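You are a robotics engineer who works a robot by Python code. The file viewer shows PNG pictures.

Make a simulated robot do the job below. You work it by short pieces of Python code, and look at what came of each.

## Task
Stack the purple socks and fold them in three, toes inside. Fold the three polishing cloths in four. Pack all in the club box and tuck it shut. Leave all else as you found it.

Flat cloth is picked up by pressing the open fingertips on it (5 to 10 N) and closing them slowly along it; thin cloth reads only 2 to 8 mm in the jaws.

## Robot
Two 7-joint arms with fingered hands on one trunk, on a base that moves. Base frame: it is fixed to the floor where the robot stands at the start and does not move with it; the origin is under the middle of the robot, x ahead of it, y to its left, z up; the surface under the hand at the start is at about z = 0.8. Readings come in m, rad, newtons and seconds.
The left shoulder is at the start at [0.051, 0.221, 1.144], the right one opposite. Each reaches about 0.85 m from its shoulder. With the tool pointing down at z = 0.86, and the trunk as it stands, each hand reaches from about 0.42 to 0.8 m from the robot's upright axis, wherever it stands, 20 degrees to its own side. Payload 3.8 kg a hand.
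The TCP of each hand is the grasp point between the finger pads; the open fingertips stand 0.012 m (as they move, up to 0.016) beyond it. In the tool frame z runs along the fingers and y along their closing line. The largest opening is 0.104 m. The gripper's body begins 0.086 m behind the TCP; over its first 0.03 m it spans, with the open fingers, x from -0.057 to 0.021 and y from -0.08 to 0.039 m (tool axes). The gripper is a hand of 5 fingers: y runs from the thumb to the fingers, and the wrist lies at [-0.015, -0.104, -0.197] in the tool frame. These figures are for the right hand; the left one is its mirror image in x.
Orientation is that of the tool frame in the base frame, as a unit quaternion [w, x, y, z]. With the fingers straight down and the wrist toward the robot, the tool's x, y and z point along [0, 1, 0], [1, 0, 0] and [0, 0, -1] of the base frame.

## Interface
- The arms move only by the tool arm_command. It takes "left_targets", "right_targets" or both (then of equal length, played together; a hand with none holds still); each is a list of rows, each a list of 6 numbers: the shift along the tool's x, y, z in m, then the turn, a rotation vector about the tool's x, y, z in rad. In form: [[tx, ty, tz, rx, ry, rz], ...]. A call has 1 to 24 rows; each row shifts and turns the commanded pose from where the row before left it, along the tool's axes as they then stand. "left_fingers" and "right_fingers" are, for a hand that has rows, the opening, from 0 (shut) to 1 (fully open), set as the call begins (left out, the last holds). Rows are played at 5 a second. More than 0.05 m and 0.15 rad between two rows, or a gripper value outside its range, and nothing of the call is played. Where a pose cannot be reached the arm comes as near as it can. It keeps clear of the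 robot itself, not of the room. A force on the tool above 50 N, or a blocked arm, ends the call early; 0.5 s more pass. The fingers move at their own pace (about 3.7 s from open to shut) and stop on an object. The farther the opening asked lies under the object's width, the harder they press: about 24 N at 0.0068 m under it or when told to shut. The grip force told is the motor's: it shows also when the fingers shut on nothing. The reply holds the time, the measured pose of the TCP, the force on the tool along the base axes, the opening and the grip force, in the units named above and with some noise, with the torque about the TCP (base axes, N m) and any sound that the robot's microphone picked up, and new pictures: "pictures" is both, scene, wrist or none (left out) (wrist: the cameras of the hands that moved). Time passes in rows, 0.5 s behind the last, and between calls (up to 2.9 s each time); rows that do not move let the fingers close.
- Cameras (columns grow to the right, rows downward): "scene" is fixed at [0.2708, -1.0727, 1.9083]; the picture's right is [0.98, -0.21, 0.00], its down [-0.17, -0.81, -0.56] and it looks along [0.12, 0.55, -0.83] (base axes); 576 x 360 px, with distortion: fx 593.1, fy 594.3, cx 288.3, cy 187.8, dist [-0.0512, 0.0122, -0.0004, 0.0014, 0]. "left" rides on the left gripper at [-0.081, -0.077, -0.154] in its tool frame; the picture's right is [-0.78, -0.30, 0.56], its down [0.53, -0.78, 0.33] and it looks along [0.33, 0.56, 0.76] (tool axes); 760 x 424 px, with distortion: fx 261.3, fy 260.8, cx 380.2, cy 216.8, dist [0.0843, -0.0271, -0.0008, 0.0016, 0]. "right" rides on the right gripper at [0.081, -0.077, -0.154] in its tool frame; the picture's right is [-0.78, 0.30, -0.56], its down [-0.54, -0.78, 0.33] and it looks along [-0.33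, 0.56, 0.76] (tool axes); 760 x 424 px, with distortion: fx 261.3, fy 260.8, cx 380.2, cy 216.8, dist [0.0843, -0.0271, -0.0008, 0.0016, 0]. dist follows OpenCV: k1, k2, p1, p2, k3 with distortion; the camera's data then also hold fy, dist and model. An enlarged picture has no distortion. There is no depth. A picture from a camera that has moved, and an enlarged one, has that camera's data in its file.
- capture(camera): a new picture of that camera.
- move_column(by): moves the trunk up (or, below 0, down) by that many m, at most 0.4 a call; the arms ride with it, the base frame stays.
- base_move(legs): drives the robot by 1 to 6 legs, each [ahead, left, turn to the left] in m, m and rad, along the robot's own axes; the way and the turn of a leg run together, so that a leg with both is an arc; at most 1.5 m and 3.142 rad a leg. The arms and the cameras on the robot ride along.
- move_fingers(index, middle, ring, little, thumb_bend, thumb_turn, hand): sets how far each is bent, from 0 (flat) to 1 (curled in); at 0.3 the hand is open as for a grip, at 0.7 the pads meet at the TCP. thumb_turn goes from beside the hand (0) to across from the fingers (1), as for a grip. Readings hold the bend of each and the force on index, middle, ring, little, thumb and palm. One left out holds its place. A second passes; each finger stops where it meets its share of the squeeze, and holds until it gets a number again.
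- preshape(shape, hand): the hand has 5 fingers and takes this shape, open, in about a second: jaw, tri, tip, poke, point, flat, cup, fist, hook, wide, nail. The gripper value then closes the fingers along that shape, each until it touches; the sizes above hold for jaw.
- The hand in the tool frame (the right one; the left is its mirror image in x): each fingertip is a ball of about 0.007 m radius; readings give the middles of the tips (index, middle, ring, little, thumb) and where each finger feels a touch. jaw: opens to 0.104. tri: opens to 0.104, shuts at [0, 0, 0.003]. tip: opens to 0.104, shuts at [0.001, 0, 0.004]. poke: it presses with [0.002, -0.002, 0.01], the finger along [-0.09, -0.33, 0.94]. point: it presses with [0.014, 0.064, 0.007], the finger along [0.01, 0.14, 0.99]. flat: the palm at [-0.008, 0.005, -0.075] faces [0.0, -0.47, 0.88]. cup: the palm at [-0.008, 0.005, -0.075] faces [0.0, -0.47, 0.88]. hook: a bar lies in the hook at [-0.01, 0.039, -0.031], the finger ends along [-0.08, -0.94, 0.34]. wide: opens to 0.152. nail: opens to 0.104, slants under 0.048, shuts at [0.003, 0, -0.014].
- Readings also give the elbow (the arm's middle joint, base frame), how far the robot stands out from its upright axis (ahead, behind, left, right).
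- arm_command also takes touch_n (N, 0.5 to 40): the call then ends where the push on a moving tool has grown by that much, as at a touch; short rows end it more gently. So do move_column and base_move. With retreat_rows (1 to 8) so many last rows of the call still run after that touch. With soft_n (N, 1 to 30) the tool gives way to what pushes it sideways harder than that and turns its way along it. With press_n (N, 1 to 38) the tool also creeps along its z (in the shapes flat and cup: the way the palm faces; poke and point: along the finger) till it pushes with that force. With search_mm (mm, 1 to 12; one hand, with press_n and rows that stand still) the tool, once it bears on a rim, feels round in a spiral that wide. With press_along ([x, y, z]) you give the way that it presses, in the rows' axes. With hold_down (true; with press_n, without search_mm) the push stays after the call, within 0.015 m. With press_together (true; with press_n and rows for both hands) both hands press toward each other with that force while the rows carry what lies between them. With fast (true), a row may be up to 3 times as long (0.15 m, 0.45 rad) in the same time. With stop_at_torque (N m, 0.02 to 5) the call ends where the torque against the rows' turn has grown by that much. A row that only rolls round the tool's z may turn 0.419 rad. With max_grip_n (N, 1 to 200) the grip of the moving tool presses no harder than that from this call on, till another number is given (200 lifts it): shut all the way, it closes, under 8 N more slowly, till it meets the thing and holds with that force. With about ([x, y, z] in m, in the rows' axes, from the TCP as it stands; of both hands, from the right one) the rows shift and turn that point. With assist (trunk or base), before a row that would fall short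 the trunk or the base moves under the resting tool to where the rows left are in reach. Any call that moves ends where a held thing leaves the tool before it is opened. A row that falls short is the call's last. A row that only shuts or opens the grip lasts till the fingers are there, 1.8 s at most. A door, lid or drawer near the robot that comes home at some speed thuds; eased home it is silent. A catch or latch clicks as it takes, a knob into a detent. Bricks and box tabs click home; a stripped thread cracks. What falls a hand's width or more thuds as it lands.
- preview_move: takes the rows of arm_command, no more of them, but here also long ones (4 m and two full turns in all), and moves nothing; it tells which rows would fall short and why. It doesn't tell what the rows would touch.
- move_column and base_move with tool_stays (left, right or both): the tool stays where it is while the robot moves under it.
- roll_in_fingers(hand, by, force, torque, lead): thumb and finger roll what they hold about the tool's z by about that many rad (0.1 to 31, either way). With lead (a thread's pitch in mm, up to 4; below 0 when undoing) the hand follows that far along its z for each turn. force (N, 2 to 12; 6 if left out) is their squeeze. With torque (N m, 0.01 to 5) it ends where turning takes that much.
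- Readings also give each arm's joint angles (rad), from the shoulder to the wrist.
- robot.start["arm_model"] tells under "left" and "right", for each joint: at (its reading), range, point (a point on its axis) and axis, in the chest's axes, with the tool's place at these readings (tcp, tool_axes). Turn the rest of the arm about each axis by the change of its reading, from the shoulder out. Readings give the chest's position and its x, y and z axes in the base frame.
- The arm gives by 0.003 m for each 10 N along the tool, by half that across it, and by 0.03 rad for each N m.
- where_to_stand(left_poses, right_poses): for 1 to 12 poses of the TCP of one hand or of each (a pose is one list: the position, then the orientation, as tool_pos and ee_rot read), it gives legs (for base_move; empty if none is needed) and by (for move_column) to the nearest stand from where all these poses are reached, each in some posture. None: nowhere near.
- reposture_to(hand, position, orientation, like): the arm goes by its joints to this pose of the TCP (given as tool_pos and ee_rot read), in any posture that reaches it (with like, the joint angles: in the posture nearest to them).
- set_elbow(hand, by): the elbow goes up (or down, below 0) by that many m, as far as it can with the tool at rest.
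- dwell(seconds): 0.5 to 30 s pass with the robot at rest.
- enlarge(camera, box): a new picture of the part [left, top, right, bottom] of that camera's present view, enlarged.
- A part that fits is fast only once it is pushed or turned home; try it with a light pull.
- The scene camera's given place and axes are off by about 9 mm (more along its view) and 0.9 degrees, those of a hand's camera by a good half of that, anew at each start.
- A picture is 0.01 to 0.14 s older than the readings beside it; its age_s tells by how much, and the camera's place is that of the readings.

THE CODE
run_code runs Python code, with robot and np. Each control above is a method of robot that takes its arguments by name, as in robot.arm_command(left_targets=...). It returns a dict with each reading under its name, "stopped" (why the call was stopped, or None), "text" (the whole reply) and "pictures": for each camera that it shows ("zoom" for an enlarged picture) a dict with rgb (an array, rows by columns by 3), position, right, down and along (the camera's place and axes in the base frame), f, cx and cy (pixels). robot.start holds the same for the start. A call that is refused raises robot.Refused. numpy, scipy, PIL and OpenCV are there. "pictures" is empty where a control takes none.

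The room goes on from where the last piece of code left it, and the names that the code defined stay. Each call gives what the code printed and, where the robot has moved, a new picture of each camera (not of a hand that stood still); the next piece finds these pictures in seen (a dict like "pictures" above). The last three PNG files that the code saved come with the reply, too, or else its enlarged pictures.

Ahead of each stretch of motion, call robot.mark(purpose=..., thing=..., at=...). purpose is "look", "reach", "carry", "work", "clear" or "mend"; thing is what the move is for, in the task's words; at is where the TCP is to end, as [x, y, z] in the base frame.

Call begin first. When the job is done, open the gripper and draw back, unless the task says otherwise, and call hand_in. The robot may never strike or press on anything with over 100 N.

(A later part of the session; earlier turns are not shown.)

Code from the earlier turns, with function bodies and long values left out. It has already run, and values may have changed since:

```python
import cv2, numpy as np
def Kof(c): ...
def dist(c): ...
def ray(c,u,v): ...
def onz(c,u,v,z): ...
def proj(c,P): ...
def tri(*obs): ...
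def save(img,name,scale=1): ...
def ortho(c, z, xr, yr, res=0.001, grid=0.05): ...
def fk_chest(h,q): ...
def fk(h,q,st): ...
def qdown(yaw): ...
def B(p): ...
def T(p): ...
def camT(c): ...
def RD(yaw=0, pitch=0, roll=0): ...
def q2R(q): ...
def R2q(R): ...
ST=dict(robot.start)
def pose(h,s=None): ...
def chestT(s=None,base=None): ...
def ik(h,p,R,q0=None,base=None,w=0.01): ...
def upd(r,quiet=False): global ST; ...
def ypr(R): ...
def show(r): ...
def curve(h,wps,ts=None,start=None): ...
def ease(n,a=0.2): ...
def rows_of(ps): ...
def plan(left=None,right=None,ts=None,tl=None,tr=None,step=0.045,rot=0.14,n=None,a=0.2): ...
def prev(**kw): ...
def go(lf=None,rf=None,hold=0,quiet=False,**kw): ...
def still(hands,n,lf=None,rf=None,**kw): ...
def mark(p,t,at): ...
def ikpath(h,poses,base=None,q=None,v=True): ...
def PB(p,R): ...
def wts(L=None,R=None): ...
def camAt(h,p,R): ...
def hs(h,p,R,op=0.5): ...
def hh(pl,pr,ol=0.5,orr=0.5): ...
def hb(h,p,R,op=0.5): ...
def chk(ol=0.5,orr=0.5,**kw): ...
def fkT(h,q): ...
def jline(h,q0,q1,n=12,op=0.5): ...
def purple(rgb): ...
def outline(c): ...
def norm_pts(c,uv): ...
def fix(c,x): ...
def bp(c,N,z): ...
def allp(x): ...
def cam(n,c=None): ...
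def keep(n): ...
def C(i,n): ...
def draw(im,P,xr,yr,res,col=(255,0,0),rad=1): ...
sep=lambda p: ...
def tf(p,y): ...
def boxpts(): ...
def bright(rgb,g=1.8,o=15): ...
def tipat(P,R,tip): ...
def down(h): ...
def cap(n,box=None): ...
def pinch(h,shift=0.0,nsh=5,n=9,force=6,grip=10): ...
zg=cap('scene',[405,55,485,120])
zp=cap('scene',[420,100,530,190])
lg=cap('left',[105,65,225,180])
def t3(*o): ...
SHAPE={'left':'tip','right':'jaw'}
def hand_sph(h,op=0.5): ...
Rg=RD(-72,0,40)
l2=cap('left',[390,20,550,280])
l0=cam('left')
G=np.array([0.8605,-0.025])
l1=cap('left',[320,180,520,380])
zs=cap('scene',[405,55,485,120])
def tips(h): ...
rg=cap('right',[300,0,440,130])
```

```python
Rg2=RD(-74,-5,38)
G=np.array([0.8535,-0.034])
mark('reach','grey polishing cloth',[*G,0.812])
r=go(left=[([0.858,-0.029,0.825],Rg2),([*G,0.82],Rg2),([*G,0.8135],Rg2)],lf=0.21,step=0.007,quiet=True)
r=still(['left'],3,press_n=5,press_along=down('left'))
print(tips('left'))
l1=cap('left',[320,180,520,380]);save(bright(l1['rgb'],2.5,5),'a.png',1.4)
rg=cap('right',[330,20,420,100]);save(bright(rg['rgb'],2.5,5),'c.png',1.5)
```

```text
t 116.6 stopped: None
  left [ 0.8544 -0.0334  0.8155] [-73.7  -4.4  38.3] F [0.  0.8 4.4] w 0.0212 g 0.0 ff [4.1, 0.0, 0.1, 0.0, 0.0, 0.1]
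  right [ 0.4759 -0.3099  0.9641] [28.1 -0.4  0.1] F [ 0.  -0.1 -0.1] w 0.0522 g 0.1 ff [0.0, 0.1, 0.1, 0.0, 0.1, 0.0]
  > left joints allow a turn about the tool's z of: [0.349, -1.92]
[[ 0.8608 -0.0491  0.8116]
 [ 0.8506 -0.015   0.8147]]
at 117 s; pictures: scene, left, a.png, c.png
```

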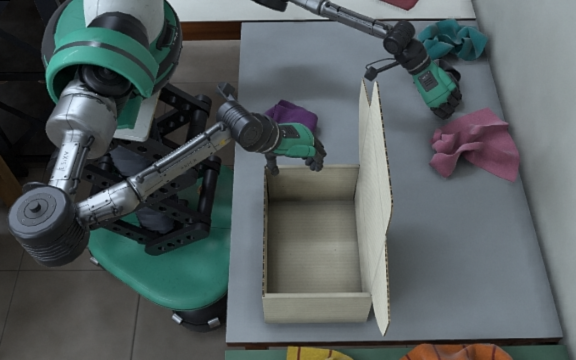

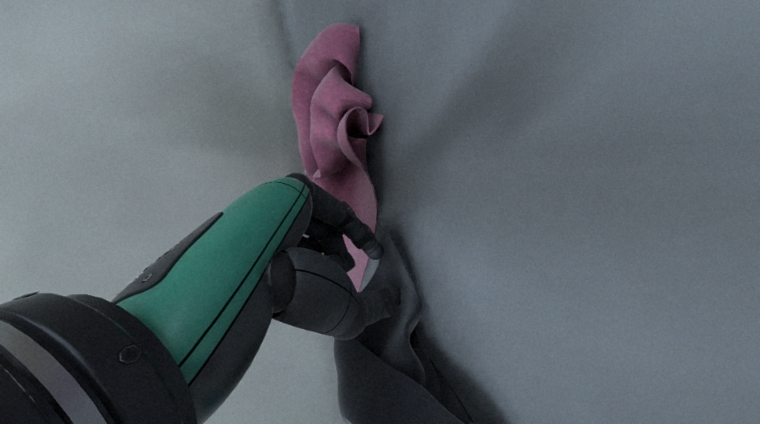

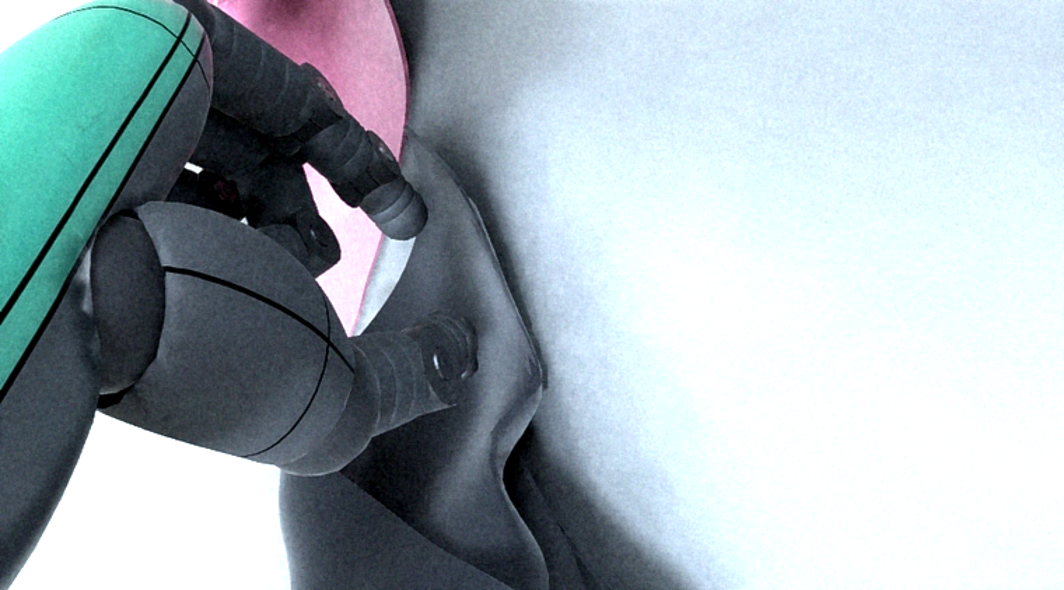

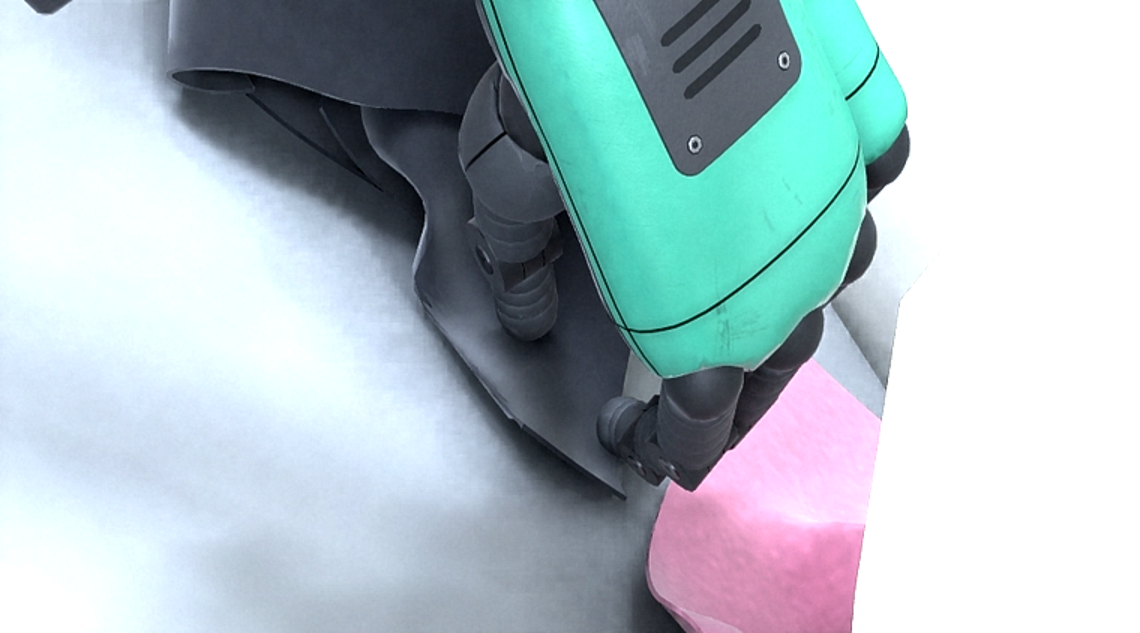

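```python
mark('work','grey polishing cloth',[0.852,-0.028,0.815])
r=pinch('left',-0.005,nsh=3,n=6,force=5)
print(ST['left_fingertips'])
l1=cap('left',[320,180,520,380]);save(bright(l1['rgb'],2.5,5),'a.png',1.4)
rg=cap('right',[330,20,420,100]);save(bright(rg['rgb'],2.5,5),'c.png',1.5)
```

```text
t 118.3 stopped: None
  left [ 0.8536 -0.0297  0.8171] [-73.8  -4.3  38.4] F [ 3.3 -0.8  7.1] w 0.0 g 10.0 ff [0.0, 0.1, 0.0, 0.0, 0.0, 0.0]
  right [ 0.4761 -0.3101  0.964 ] [28.1 -0.4  0.1] F [ 0.1 -0.2 -0.3] w 0.0522 g 0.0 ff [0.0, 0.0, 0.1, 0.0, 0.0, 0.1]
  > left joints allow a turn about the tool's z of: [0.349, -1.92]
[[-0.003, 0.0044, 0.0058], [0.0084, -0.0037, -0.05], [0.0248, -0.0072, -0.0576], [0.0355, -0.0073, -0.0642], [0.0005, -0.0037, 0.0026]]
at 119 s; pictures: scene, left, a.png, c.png
```

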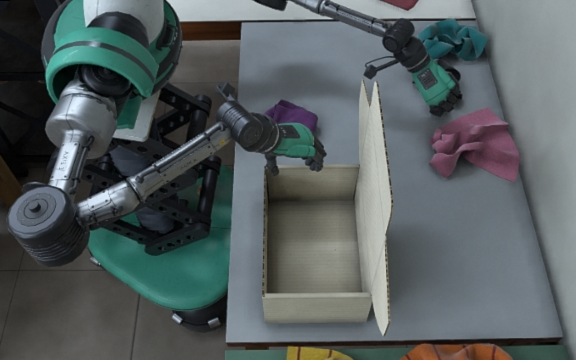

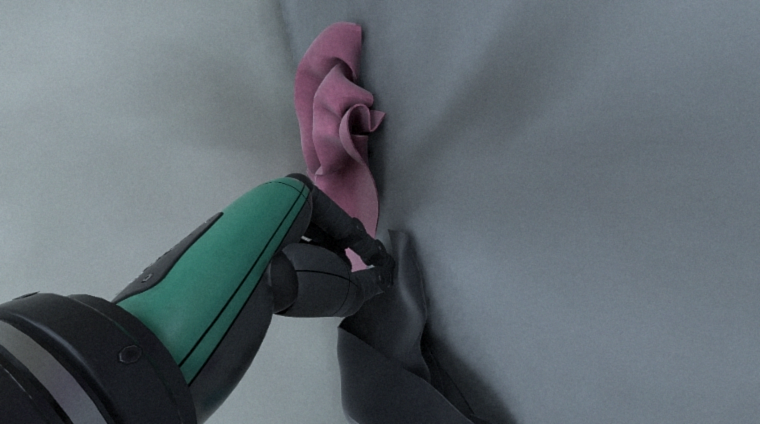

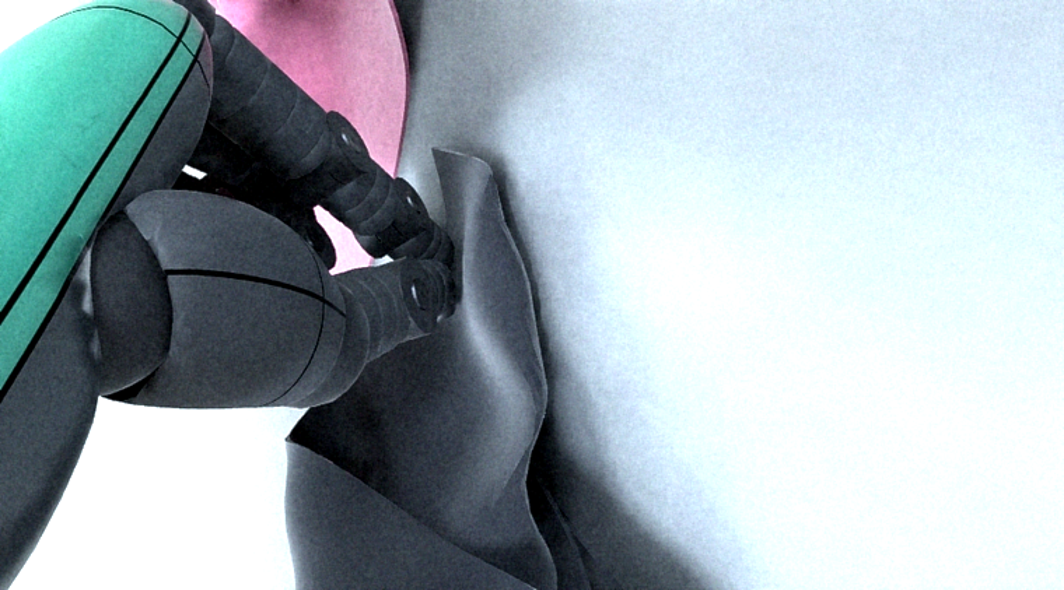

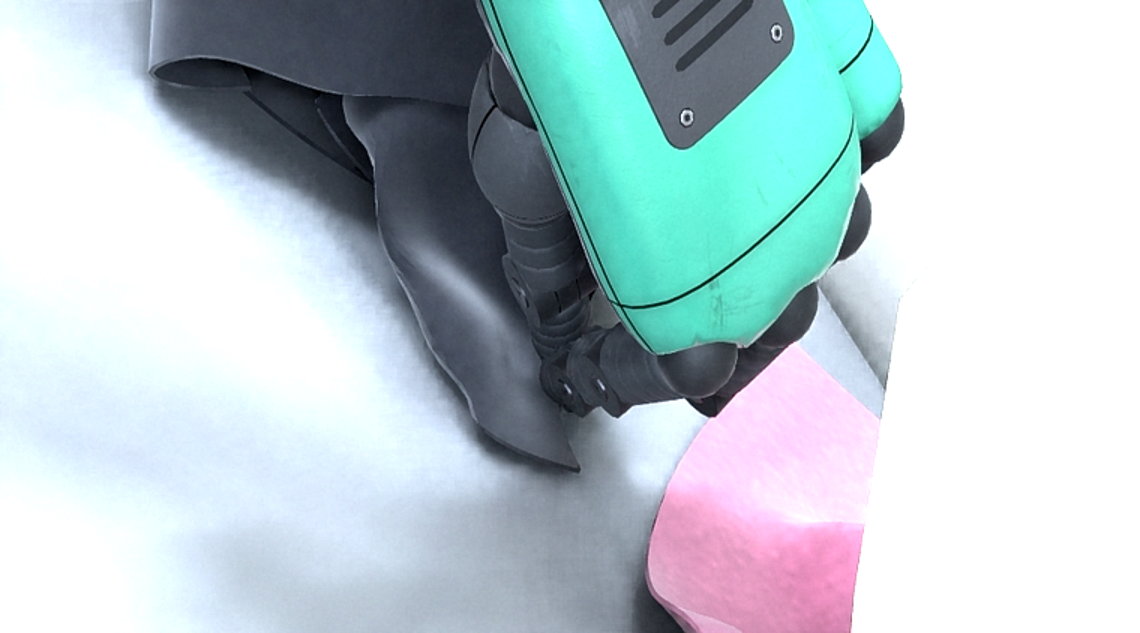

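```python
mark('mend','grey polishing cloth',[0.846,-0.028,0.838])
r=go(left=[([0.846,-0.028,0.838],Rg2)],lf=0.3,n=5)
l1=cap('left',[320,180,520,380]);save(bright(l1['rgb'],2.5,5),'a.png',1.4)
rg=cap('right',[330,20,420,100]);save(bright(rg['rgb'],2.5,5),'c.png',1.5)
zs=cap('scene',[405,55,485,120]);save(bright(zs['rgb'],2.3,5),'b.png',1.6)
```

```text
t 119.9 stopped: None
  left [ 0.8449 -0.0267  0.8332] [-73.8  -5.6  37.5] F [ 0.2 -0.1 -0.3] w 0.0316 g 0.0 ff [0.1, 0.1, 0.0, 0.1, 0.1, 0.1]
  right [ 0.4766 -0.3099  0.9639] [28.1 -0.4  0.1] F [ 0.1  0.1 -0.3] w 0.0522 g 0.0 ff [0.0, 0.1, 0.1, 0.1, 0.0, 0.0]
  > left joints allow a turn about the tool's z of: [0.524, -2.094]
at 120 s; pictures: scene, left, a.png, c.png, b.png
```

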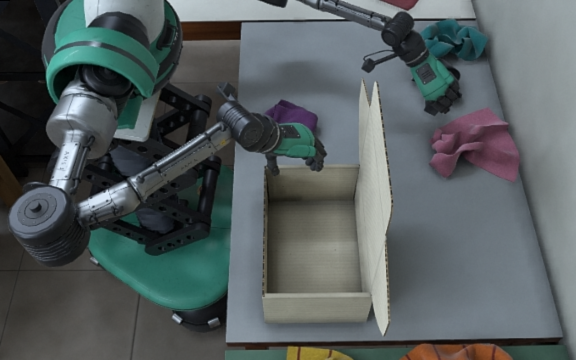

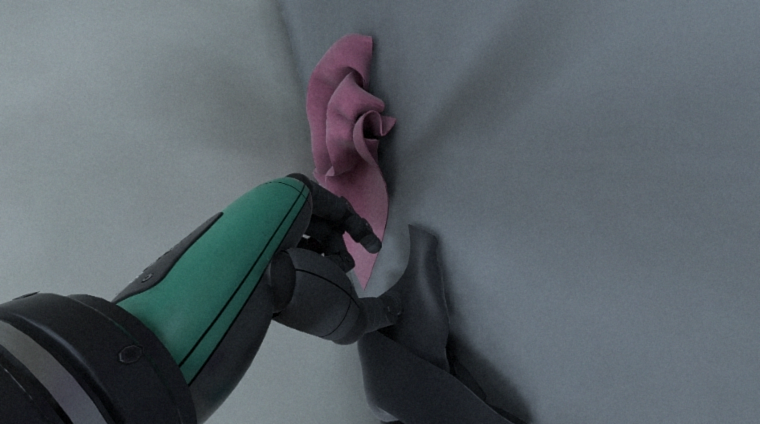

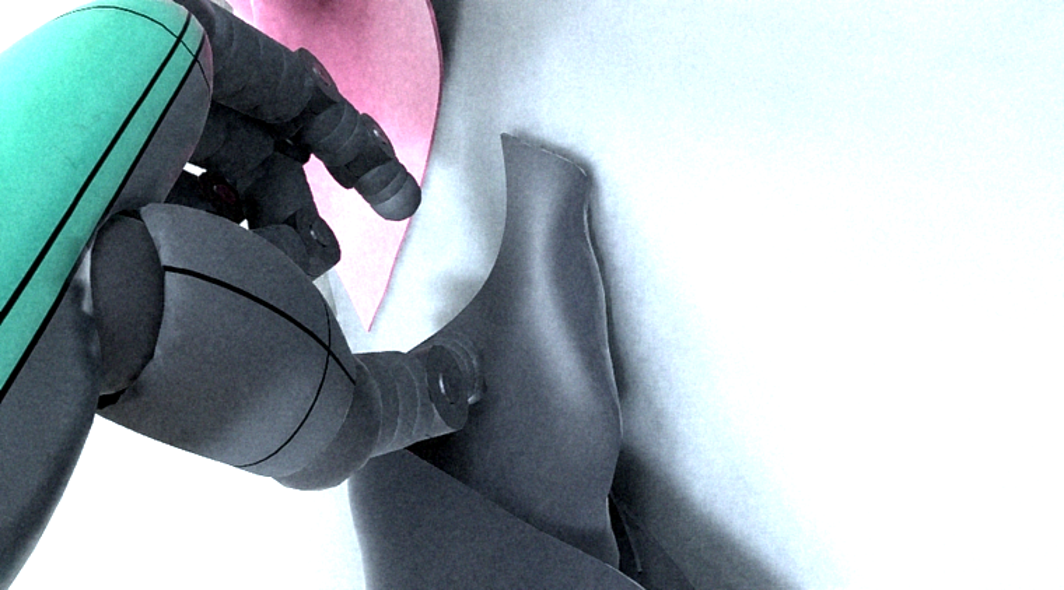

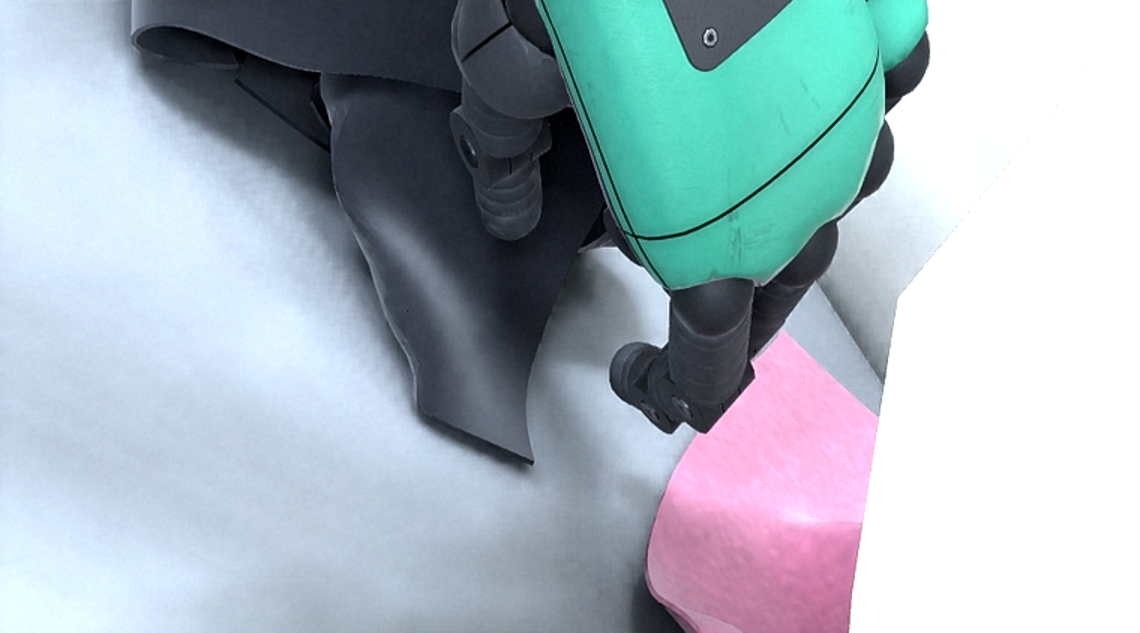

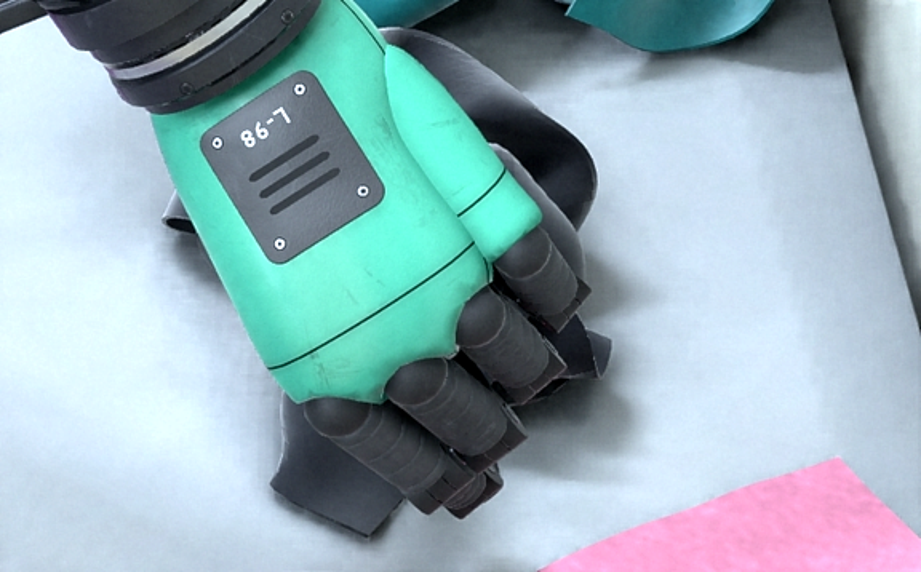

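```python
print('c1',t3((l1,1.4,502,133),(zs,1.6,370,537),(rg,1.5,533,462)))
print('tab near',t3((l1,1.4,590,175),(zs,1.6,272,487),(rg,1.5,418,410)))
print('far edge',onz(rg,530/1.5,380/1.5,0.81),onz(rg,575/1.5,260/1.5,0.815),onz(l1,495/1.4,270/1.4,0.812))
print('near edge',onz(rg,370/1.5,270/1.5,0.805),onz(l1,622/1.4,440/1.4,0.805))
print(tips('left'))
```

```text
c1 (array([ 0.8293, -0.0468,  0.7999]), [0.0058, 0.0019, 0.0061])
tab near (array([ 0.8054, -0.0272,  0.7979]), [0.0059, 0.0011, 0.006])
far edge [ 0.8222 -0.0335  0.81  ] [ 0.8576 -0.0067  0.815 ] [ 0.8444 -0.0169  0.812 ]
near edge [0.8    0.0028 0.805 ] [0.8275 0.0262 0.805 ]
[[ 0.8532 -0.0479  0.828 ]
 [ 0.8405 -0.0032  0.8317]]
at 120 s; pictures: none, as the robot has not moved
```

```python
tp=tips('left')
print('right',proj(rg,tp)*1.5,'seen (632,368),(510,215)')
print('left',proj(l1,tp)*1.4,'seen (397,197),(465,375)')
print('scene',proj(zs,tp)*1.6,'seen idx ~(480,485)')
for z in(0.8,0.804,0.808):
    print(z,onz(l1,502/1.4,133/1.4,z),onz(zs,370/1.6,537/1.6,z),onz(rg,533/1.5,462/1.5,z))
save(np.hstack([bright(ortho(k,0.805,(0.76,0.92),(-0.08,0.08),0.0003,0.02),2.5,5) for k in (l1,zs,rg)]),'c.png')
```

```text
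right [[686.7424 364.3983]
 [558.4777 193.6787]] seen (632,368),(510,215)
left [[388.6984 174.7027]
 [449.2414 345.3154]] seen (397,197),(465,375)
scene [[475.0378 466.421 ]
 [407.2169 336.3819]] seen idx ~(480,485)
0.8 [ 0.8396 -0.0496  0.8   ] [ 0.83   -0.0489  0.8   ] [ 0.8197 -0.0474  0.8   ]
0.804 [ 0.8336 -0.0479  0.804 ] [ 0.8287 -0.0523  0.804 ] [ 0.8141 -0.0502  0.804 ]
0.808 [ 0.8276 -0.0462  0.808 ] [ 0.8274 -0.0557  0.808 ] [ 0.8086 -0.053   0.808 ]
at 120 s; pictures: c.png
```

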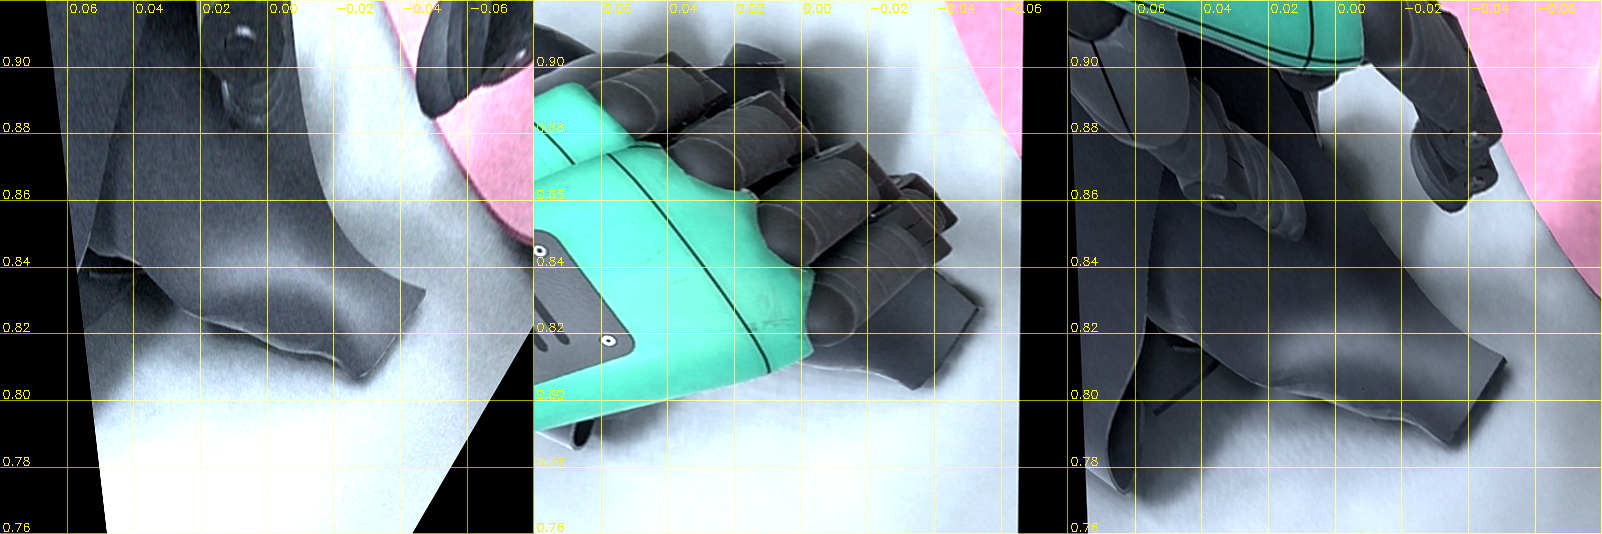

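```python
Rg3=RD(-98,-3,30)
G=np.array([0.8245,-0.015])
kw=dict(left=[([0.828,-0.017,0.832],RD(-94,-3,31)),([*G,0.8145],Rg3)],step=0.01,rot=0.13)
r=prev(**kw)
if 'every row' in r['text']:
    mark('mend','grey polishing cloth',[*G,0.813])
    r=go(lf=0.27,quiet=True,**kw)
    r=still(['left'],3,press_n=7,press_along=down('left'))
    print(tips('left'))
    l1=cap('left',[320,180,520,380]);save(bright(l1['rgb'],2.5,5),'a.png',1.4)
    rg=cap('right',[330,20,420,100]);save(bright(rg['rgb'],2.5,5),'c.png',1.5)
```

```text
7 rows: every row is in reach
left fingertips at the last pose, as now bent (base frame): [[0.8, -0.199, 0.81], [0.79, -0.17, 0.86], [0.801, -0.17, 0.876], [0.807, -0.173, 0.886], [0.815, -0.155, 0.812]]
t 122.7 stopped: None
  left [ 0.8241 -0.0167  0.8151] [-98.1  -2.4  30.5] F [ 0.8 -1.4  6.2] w 0.0242 g 1.6 ff [5.9, 0.0, 0.0, 0.1, 0.1, 0.0]
  right [ 0.4756 -0.3104  0.9639] [28.1 -0.4  0.1] F [ 0.2  0.  -0.3] w 0.0522 g 0.0 ff [0.0, 0.0, 0.1, 0.1, 0.1, 0.0]
  > left joints allow a turn about the tool's z of: [0.175, -2.094]
[[ 0.8224 -0.033   0.8116]
 [ 0.8266 -0.0024  0.8137]]
at 123 s; pictures: scene, left, a.png, c.png
```

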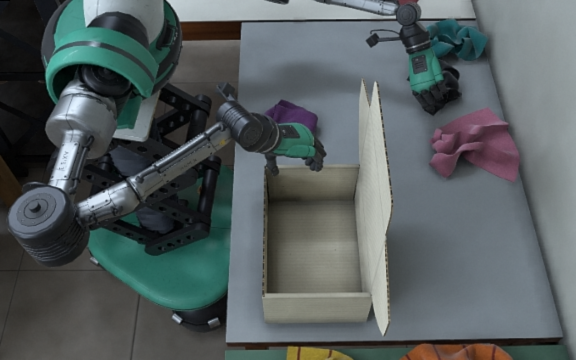

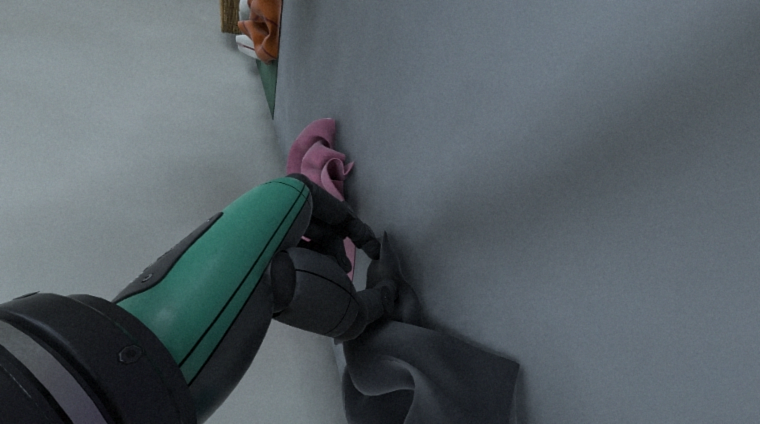

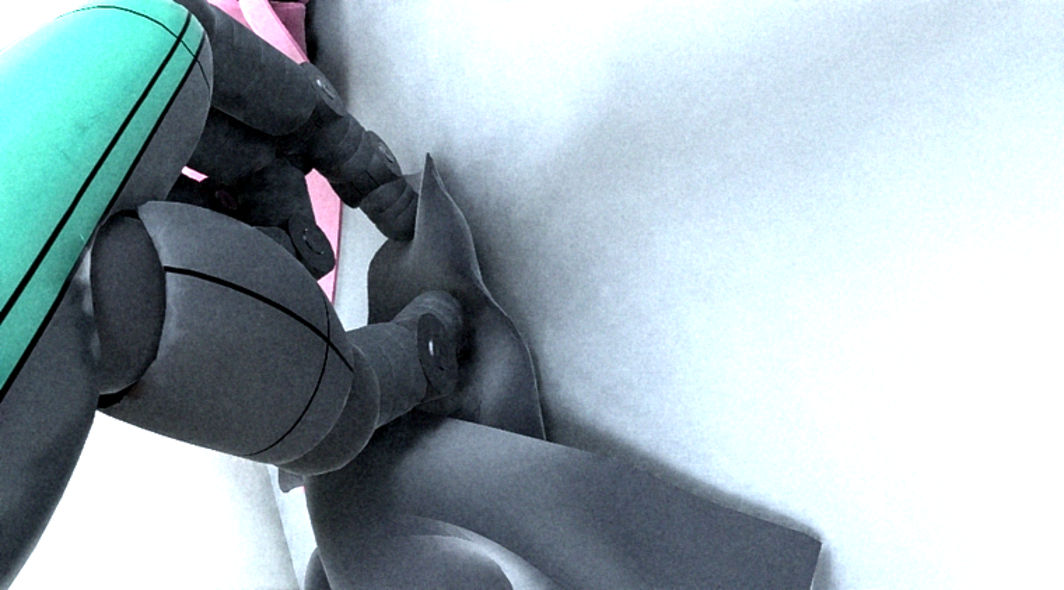

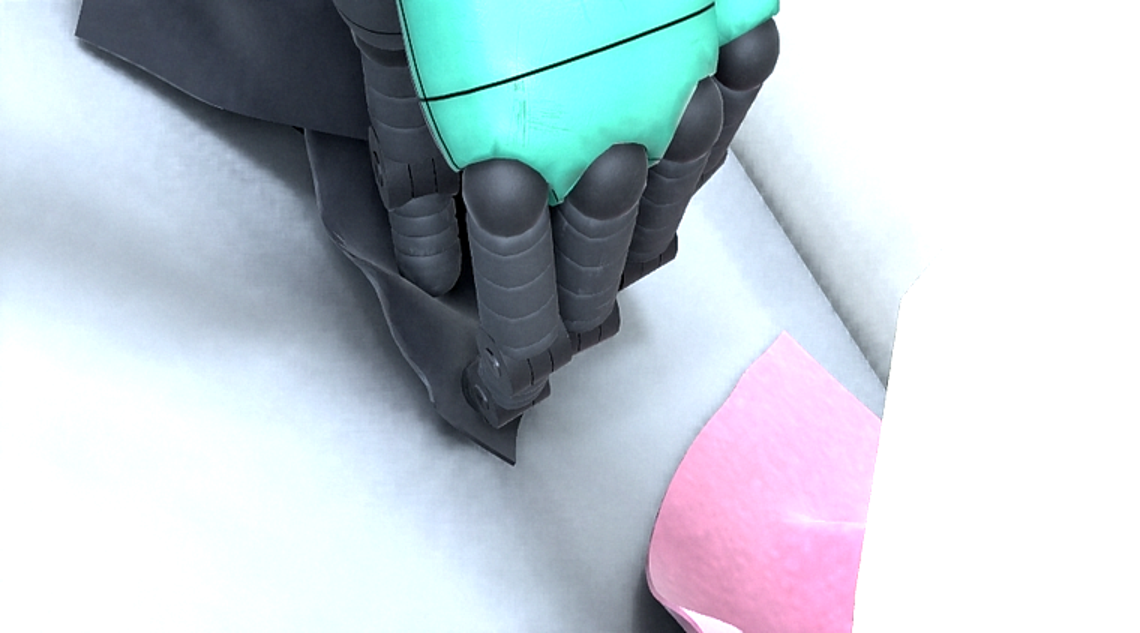

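```python
p,R=pose('left')
mark('work','grey polishing cloth',p)
r=go(left=[(p+[0,0,-0.001],RD(-98,2,30))],n=3,press_n=8,press_along=down('left'))
print(tips('left'))
r=pinch('left',0,nsh=3,n=6,force=8)
print(ST['left_fingertips'])
l1=cap('left',[320,180,520,380]);save(bright(l1['rgb'],2.5,5),'a.png',1.4)
rg=cap('right',[330,20,420,100]);save(bright(rg['rgb'],2.5,5),'c.png',1.5)
```

```text
t 124.1 stopped: None
  left [ 0.8234 -0.0151  0.8143] [-98.3   1.6  29.8] F [-2.   0.7  8.5] w 0.0226 g 0.7 ff [0.9, 0.0, 0.0, 0.0, 2.2, 0.0]
  right [ 0.4753 -0.3097  0.9643] [28.1 -0.4 -0. ] F [ 0.3  0.1 -0.2] w 0.0522 g 0.1 ff [0.1, 0.1, 0.1, 0.0, 0.0, 0.0]
  > left joints allow a turn about the tool's z of: [0.175, -1.92]
[[ 0.8234 -0.0321  0.8116]
 [ 0.8287  0.0017  0.8129]]
t 125.9 stopped: None
  left [ 0.824  -0.0168  0.8144] [-98.4   2.   29.9] F [-0.5 -1.1  8.4] w 0.0102 g 9.6 ff [5.4, 0.0, 0.0, 0.0, 0.1, 0.1]
  right [ 0.4755 -0.31    0.9642] [28.1 -0.4  0.1] F [ 0.4  0.2 -0.3] w 0.0522 g 0.0 ff [0.1, 0.0, 0.1, 0.1, 0.0, 0.0]
  > left joints allow a turn about the tool's z of: [0.175, -1.92]
[[-0.0015, 0.008, 0.0028], [0.0081, -0.0017, -0.0586], [0.0248, -0.005, -0.0651], [0.0364, -0.0042, -0.07], [0.0007, -0.0055, 0.0006]]
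at 126 s; pictures: scene, left, a.png, c.png
```

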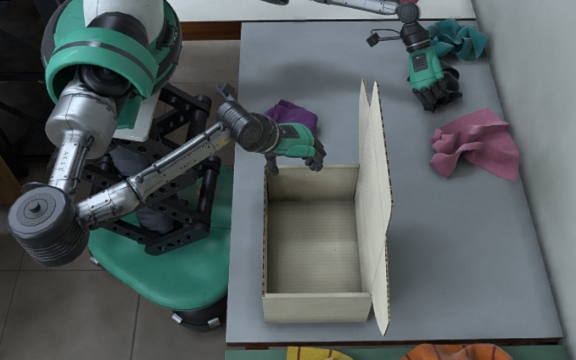

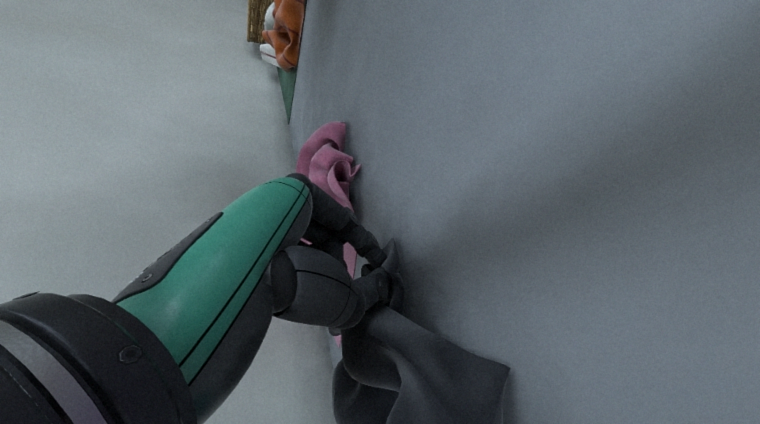

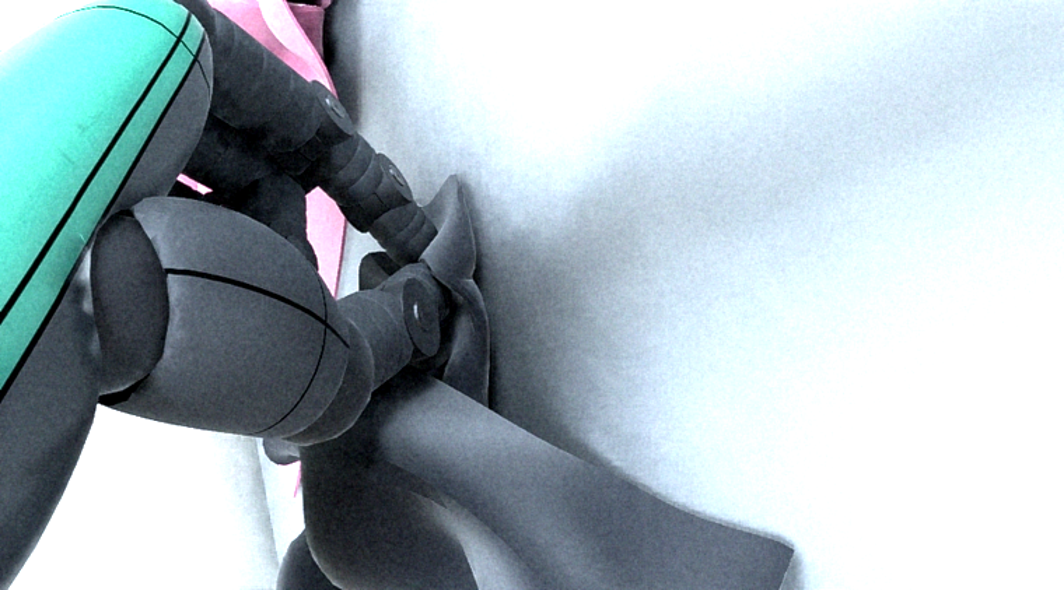

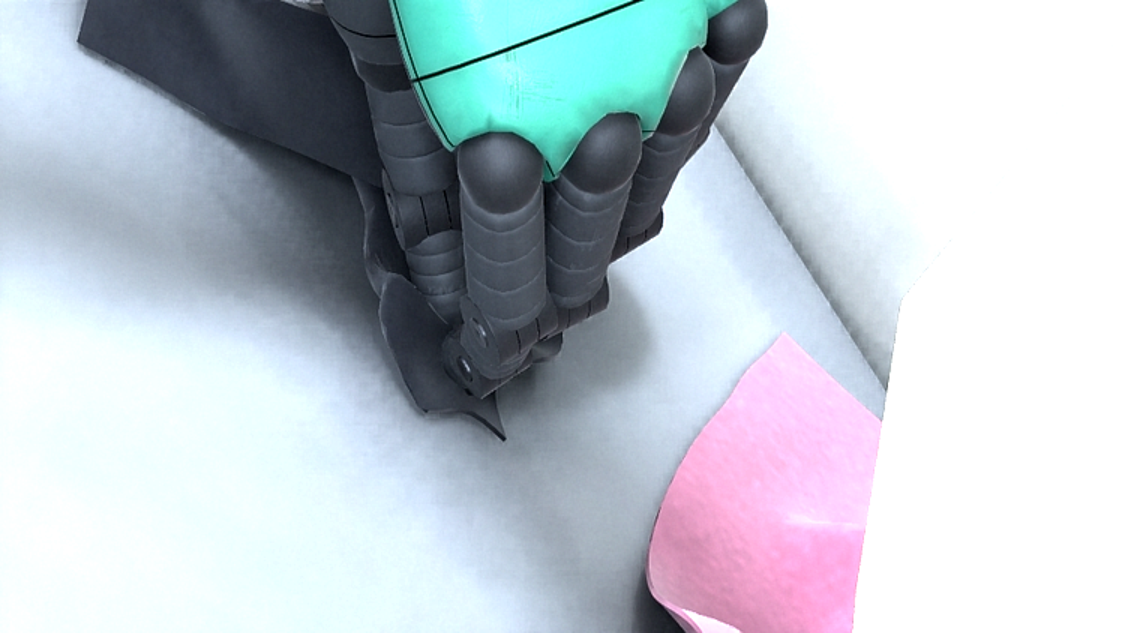

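```python
mark('carry','grey polishing cloth',[0.76,0.05,0.98])
Lw=[([0.822,-0.015,0.85],RD(-96,2,29)),([0.8,0.01,0.92],RD(-80,5,20)),([0.76,0.05,0.98],RD(-62,10,10))]
kw=dict(left=Lw,step=0.025,rot=0.1)
r=prev(**kw)
if 'every row' in r['text']:
    r=go(**kw);print(ST['left_fingertips'])
    zs=cap('scene',[330,0,510,130]);save(bright(zs['rgb'],2.0,5),'b.png',1.8)
    rg=cap('right',[200,0,440,130]);save(bright(rg['rgb'],2.0,5),'c.png',1.4)
```

```text
12 rows: every row is in reach
left fingertips at the last pose, as now bent (base frame): [[0.757, -0.109, 0.974], [0.75, -0.09, 1.034], [0.763, -0.081, 1.043], [0.774, -0.077, 1.049], [0.755, -0.095, 0.974]]
t 128.6 stopped: None
  left [0.7603 0.0508 0.9758] [-61.7   9.6  10. ] F [ 0.1 -0.2 -0.7] w 0.0078 g 4.3 ff [0.0, 0.1, 0.0, 0.0, 0.1, 0.1]
  right [ 0.4765 -0.3098  0.9639] [28.1 -0.4  0.1] F [-0.1  0.2 -0.1] w 0.0522 g 0.0 ff [0.1, 0.0, 0.0, 0.0, 0.0, 0.0]
  > left joints allow a turn about the tool's z of: [1.222, -2.094]
[[-0.0028, 0.0077, 0.0032], [0.0068, -0.0028, -0.056], [0.0254, -0.0054, -0.0626], [0.0357, -0.0066, -0.0687], [-0.0007, -0.007, 0.0018]]
at 129 s; pictures: scene, left, b.png, c.png
```

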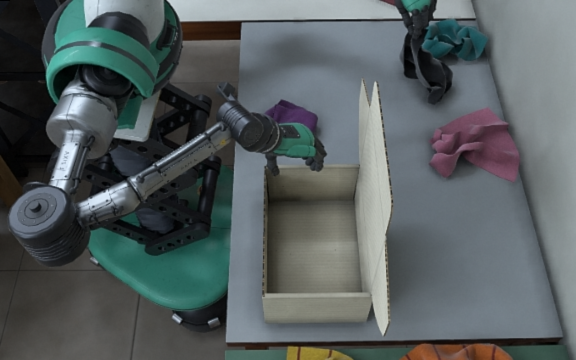

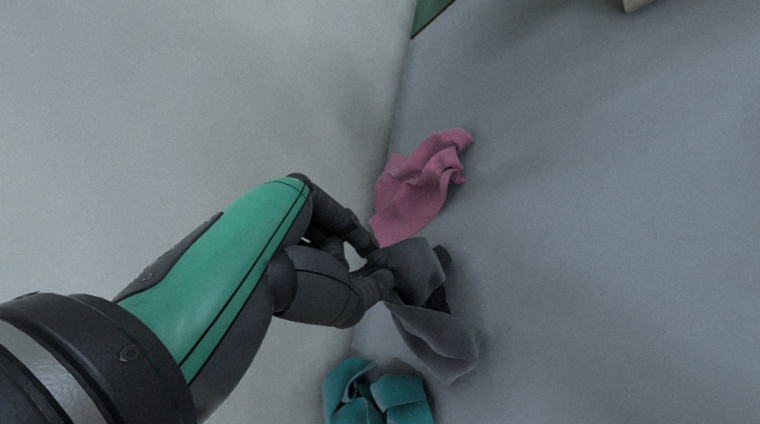

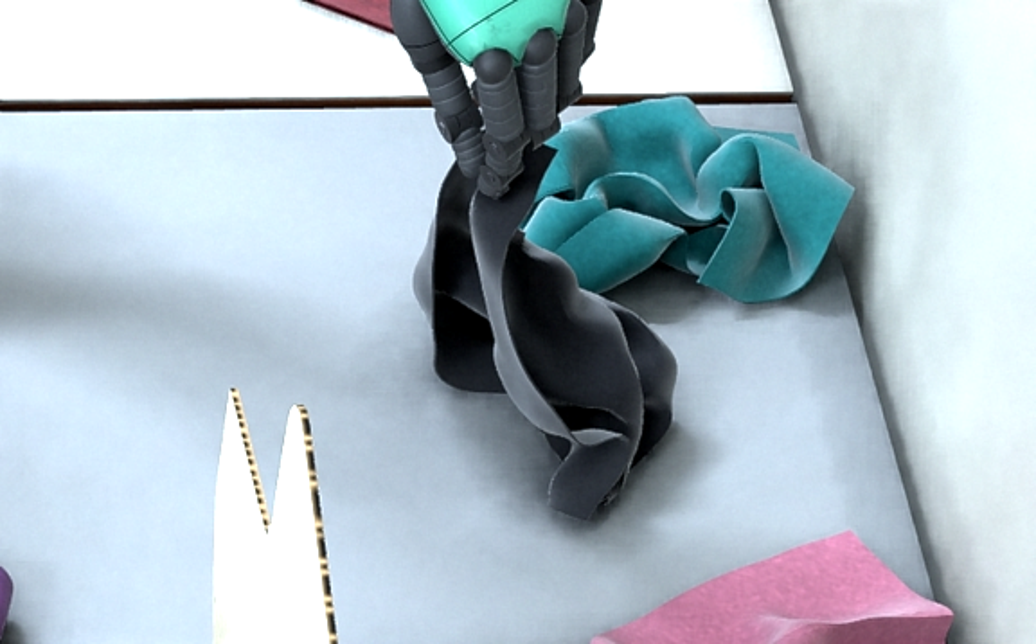

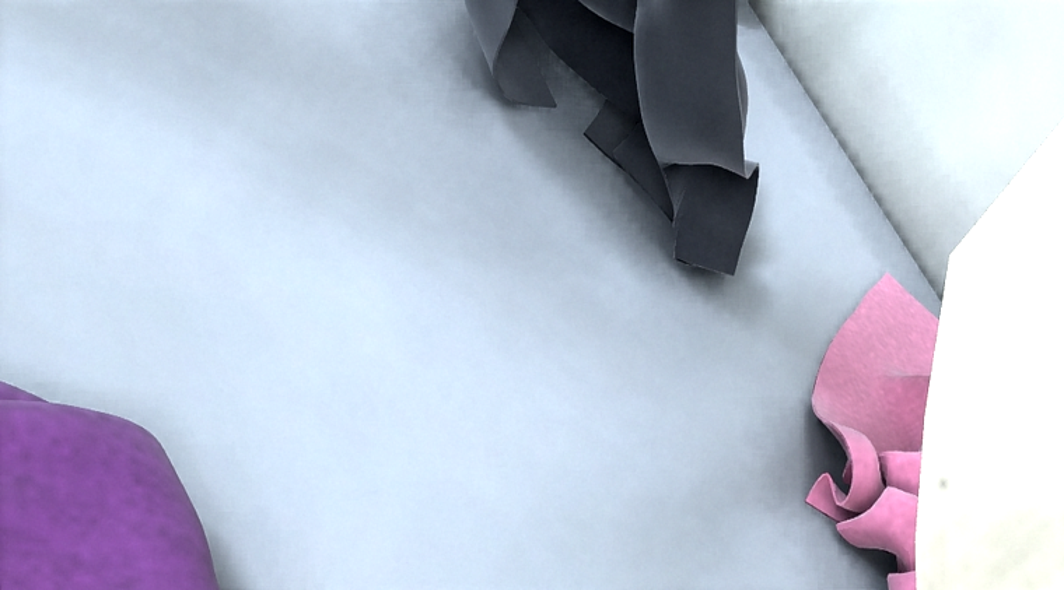

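```python
mark('carry','grey polishing cloth',[0.76,0.05,1.07])
r=upd(robot.move_column(by=0.09))
r=upd(robot.preshape(shape='tip',hand='right'));SHAPE['right']='tip'
print(ST['right_joint angles'],ST['chest position'])
Lw=[([0.69,0.13,1.15],RD(-35,25,0))]
Rw=[([0.53,-0.17,1.03],RD(30,15)),([0.55,-0.09,1.0],RD(35,30))]
kw=dict(left=Lw,right=Rw,step=0.03)
chk(0,0.6,**kw);r=prev(**kw)
```

```text
t 130.4 stopped: None
  left [0.7611 0.0503 1.064 ] [-61.8   9.7  10.2] F [ 0.5 -0.2 -0.3] w 0.0078 g 4.4 ff [0.0, 0.0, 0.1, 0.0, 0.1, 0.1]
  right [ 0.4767 -0.3101  1.0525] [28.  -0.5  0.2] F [ 0.1  0.1 -0.3] w 0.0522 g 0.1 ff [0.0, 0.0, 0.0, 0.0, 0.1, 0.1]
t 131.3 stopped: None
  left [0.7602 0.0503 1.0651] [-61.8   9.5   9.7] F [ 0.4 -0.2 -0.4] w 0.0078 g 4.6 ff [0.0, 0.1, 0.0, 0.0, 0.0, 0.1]
  right [ 0.4761 -0.3101  1.0538] [28.  -0.4  0.1] F [ 0.2  0.4 -0.1] w 0.0916 g 0.1 ff [0.0, 0.0, 0.0, 0.0, 0.0, 0.0]
[0.86, 1.571, -0.688, 2.316, 1.522, -1.018, 0.206] [0.0826, -0.0508, 1.2244]
hand-hand [0.366, 0.361, 0.346, 0.327, 0.309, 0.294, 0.281, 0.269, 0.258, 0.247, 0.241, 0.239]
min box L 0.242 R 0.043 min z L 1.053 R 0.970
11 rows: every row is in reach
left fingertips at the last pose, as now bent (base frame): [[0.706, -0.017, 1.151], [0.689, 0.015, 1.2], [0.698, 0.031, 1.206], [0.704, 0.041, 1.211], [0.698, -0.005, 1.146]]
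right fingertips at the last pose, as now bent (base frame): [[0.568, -0.175, 1.026], [0.501, -0.216, 1.037], [0.501, -0.233, 1.043], [0.503, -0.244, 1.046], [0.475, -0.217, 0.969]]
at 131 s; pictures: scene, right, left
```

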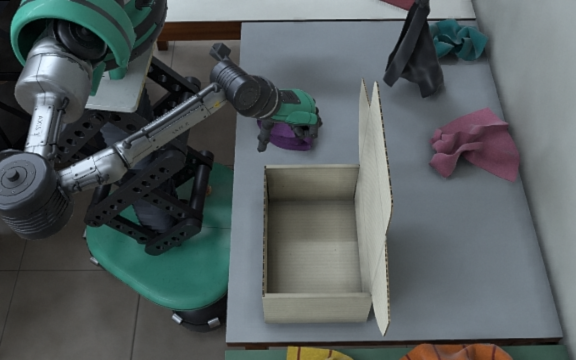

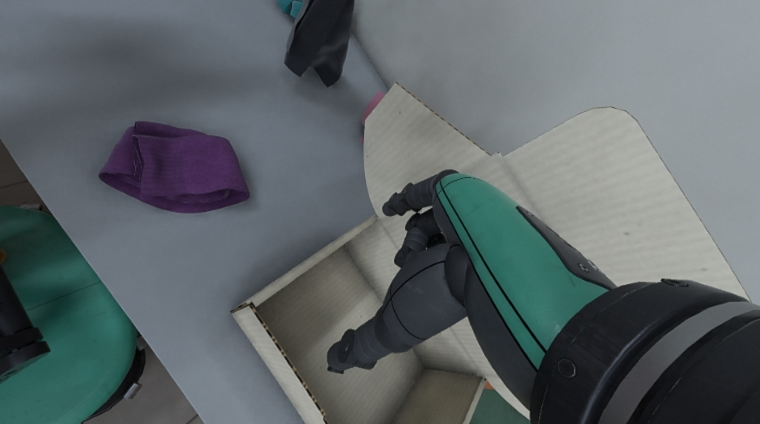

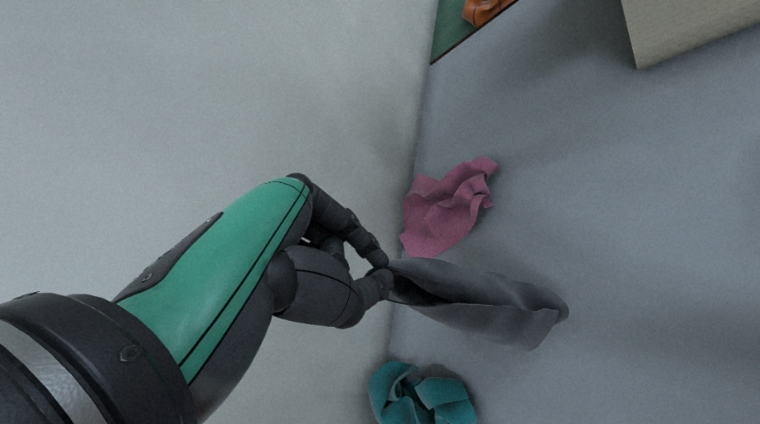

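```python
keep('lid1')
mark('carry','grey polishing cloth',[0.71,0.10,1.17])
Lw=[([0.71,0.10,1.17],RD(-35,25,0))]
Rw=[([0.53,-0.17,1.02],RD(30,15)),([0.55,-0.09,0.98],RD(35,30))]
r=go(left=Lw,right=Rw,step=0.03,rf=0.6,lf=0,max_grip_n=16)
print(ST['right_joint angles'])
zs=cap('scene',[330,0,470,100]);save(bright(zs['rgb'],2.0,5),'b.png',1.8)
```

```text
t 134.2 stopped: None
  left [0.7098 0.1    1.17  ] [-35.   25.1   0.4] F [ 0.1 -0.4 -0.1] w 0.0052 g 7.1 ff [0.1, 0.1, 0.0, 0.1, 0.1, 0.1]
  right [ 0.5503 -0.09    0.9787] [34.8 29.7  0.1] F [ 0.2 -0.1 -0.5] w 0.0632 g 0.0 ff [0.1, 0.0, 0.0, 0.1, 0.0, 0.0]
  > left joints allow a turn about the tool's z of: [2.793, -2.967]
  > right joints allow a turn about the tool's z of: [1.92, -4.189]
[0.548, 0.845, -0.857, 2.257, 0.382, -0.733, 0.588]
at 134 s; pictures: scene, right, left, b.png
```

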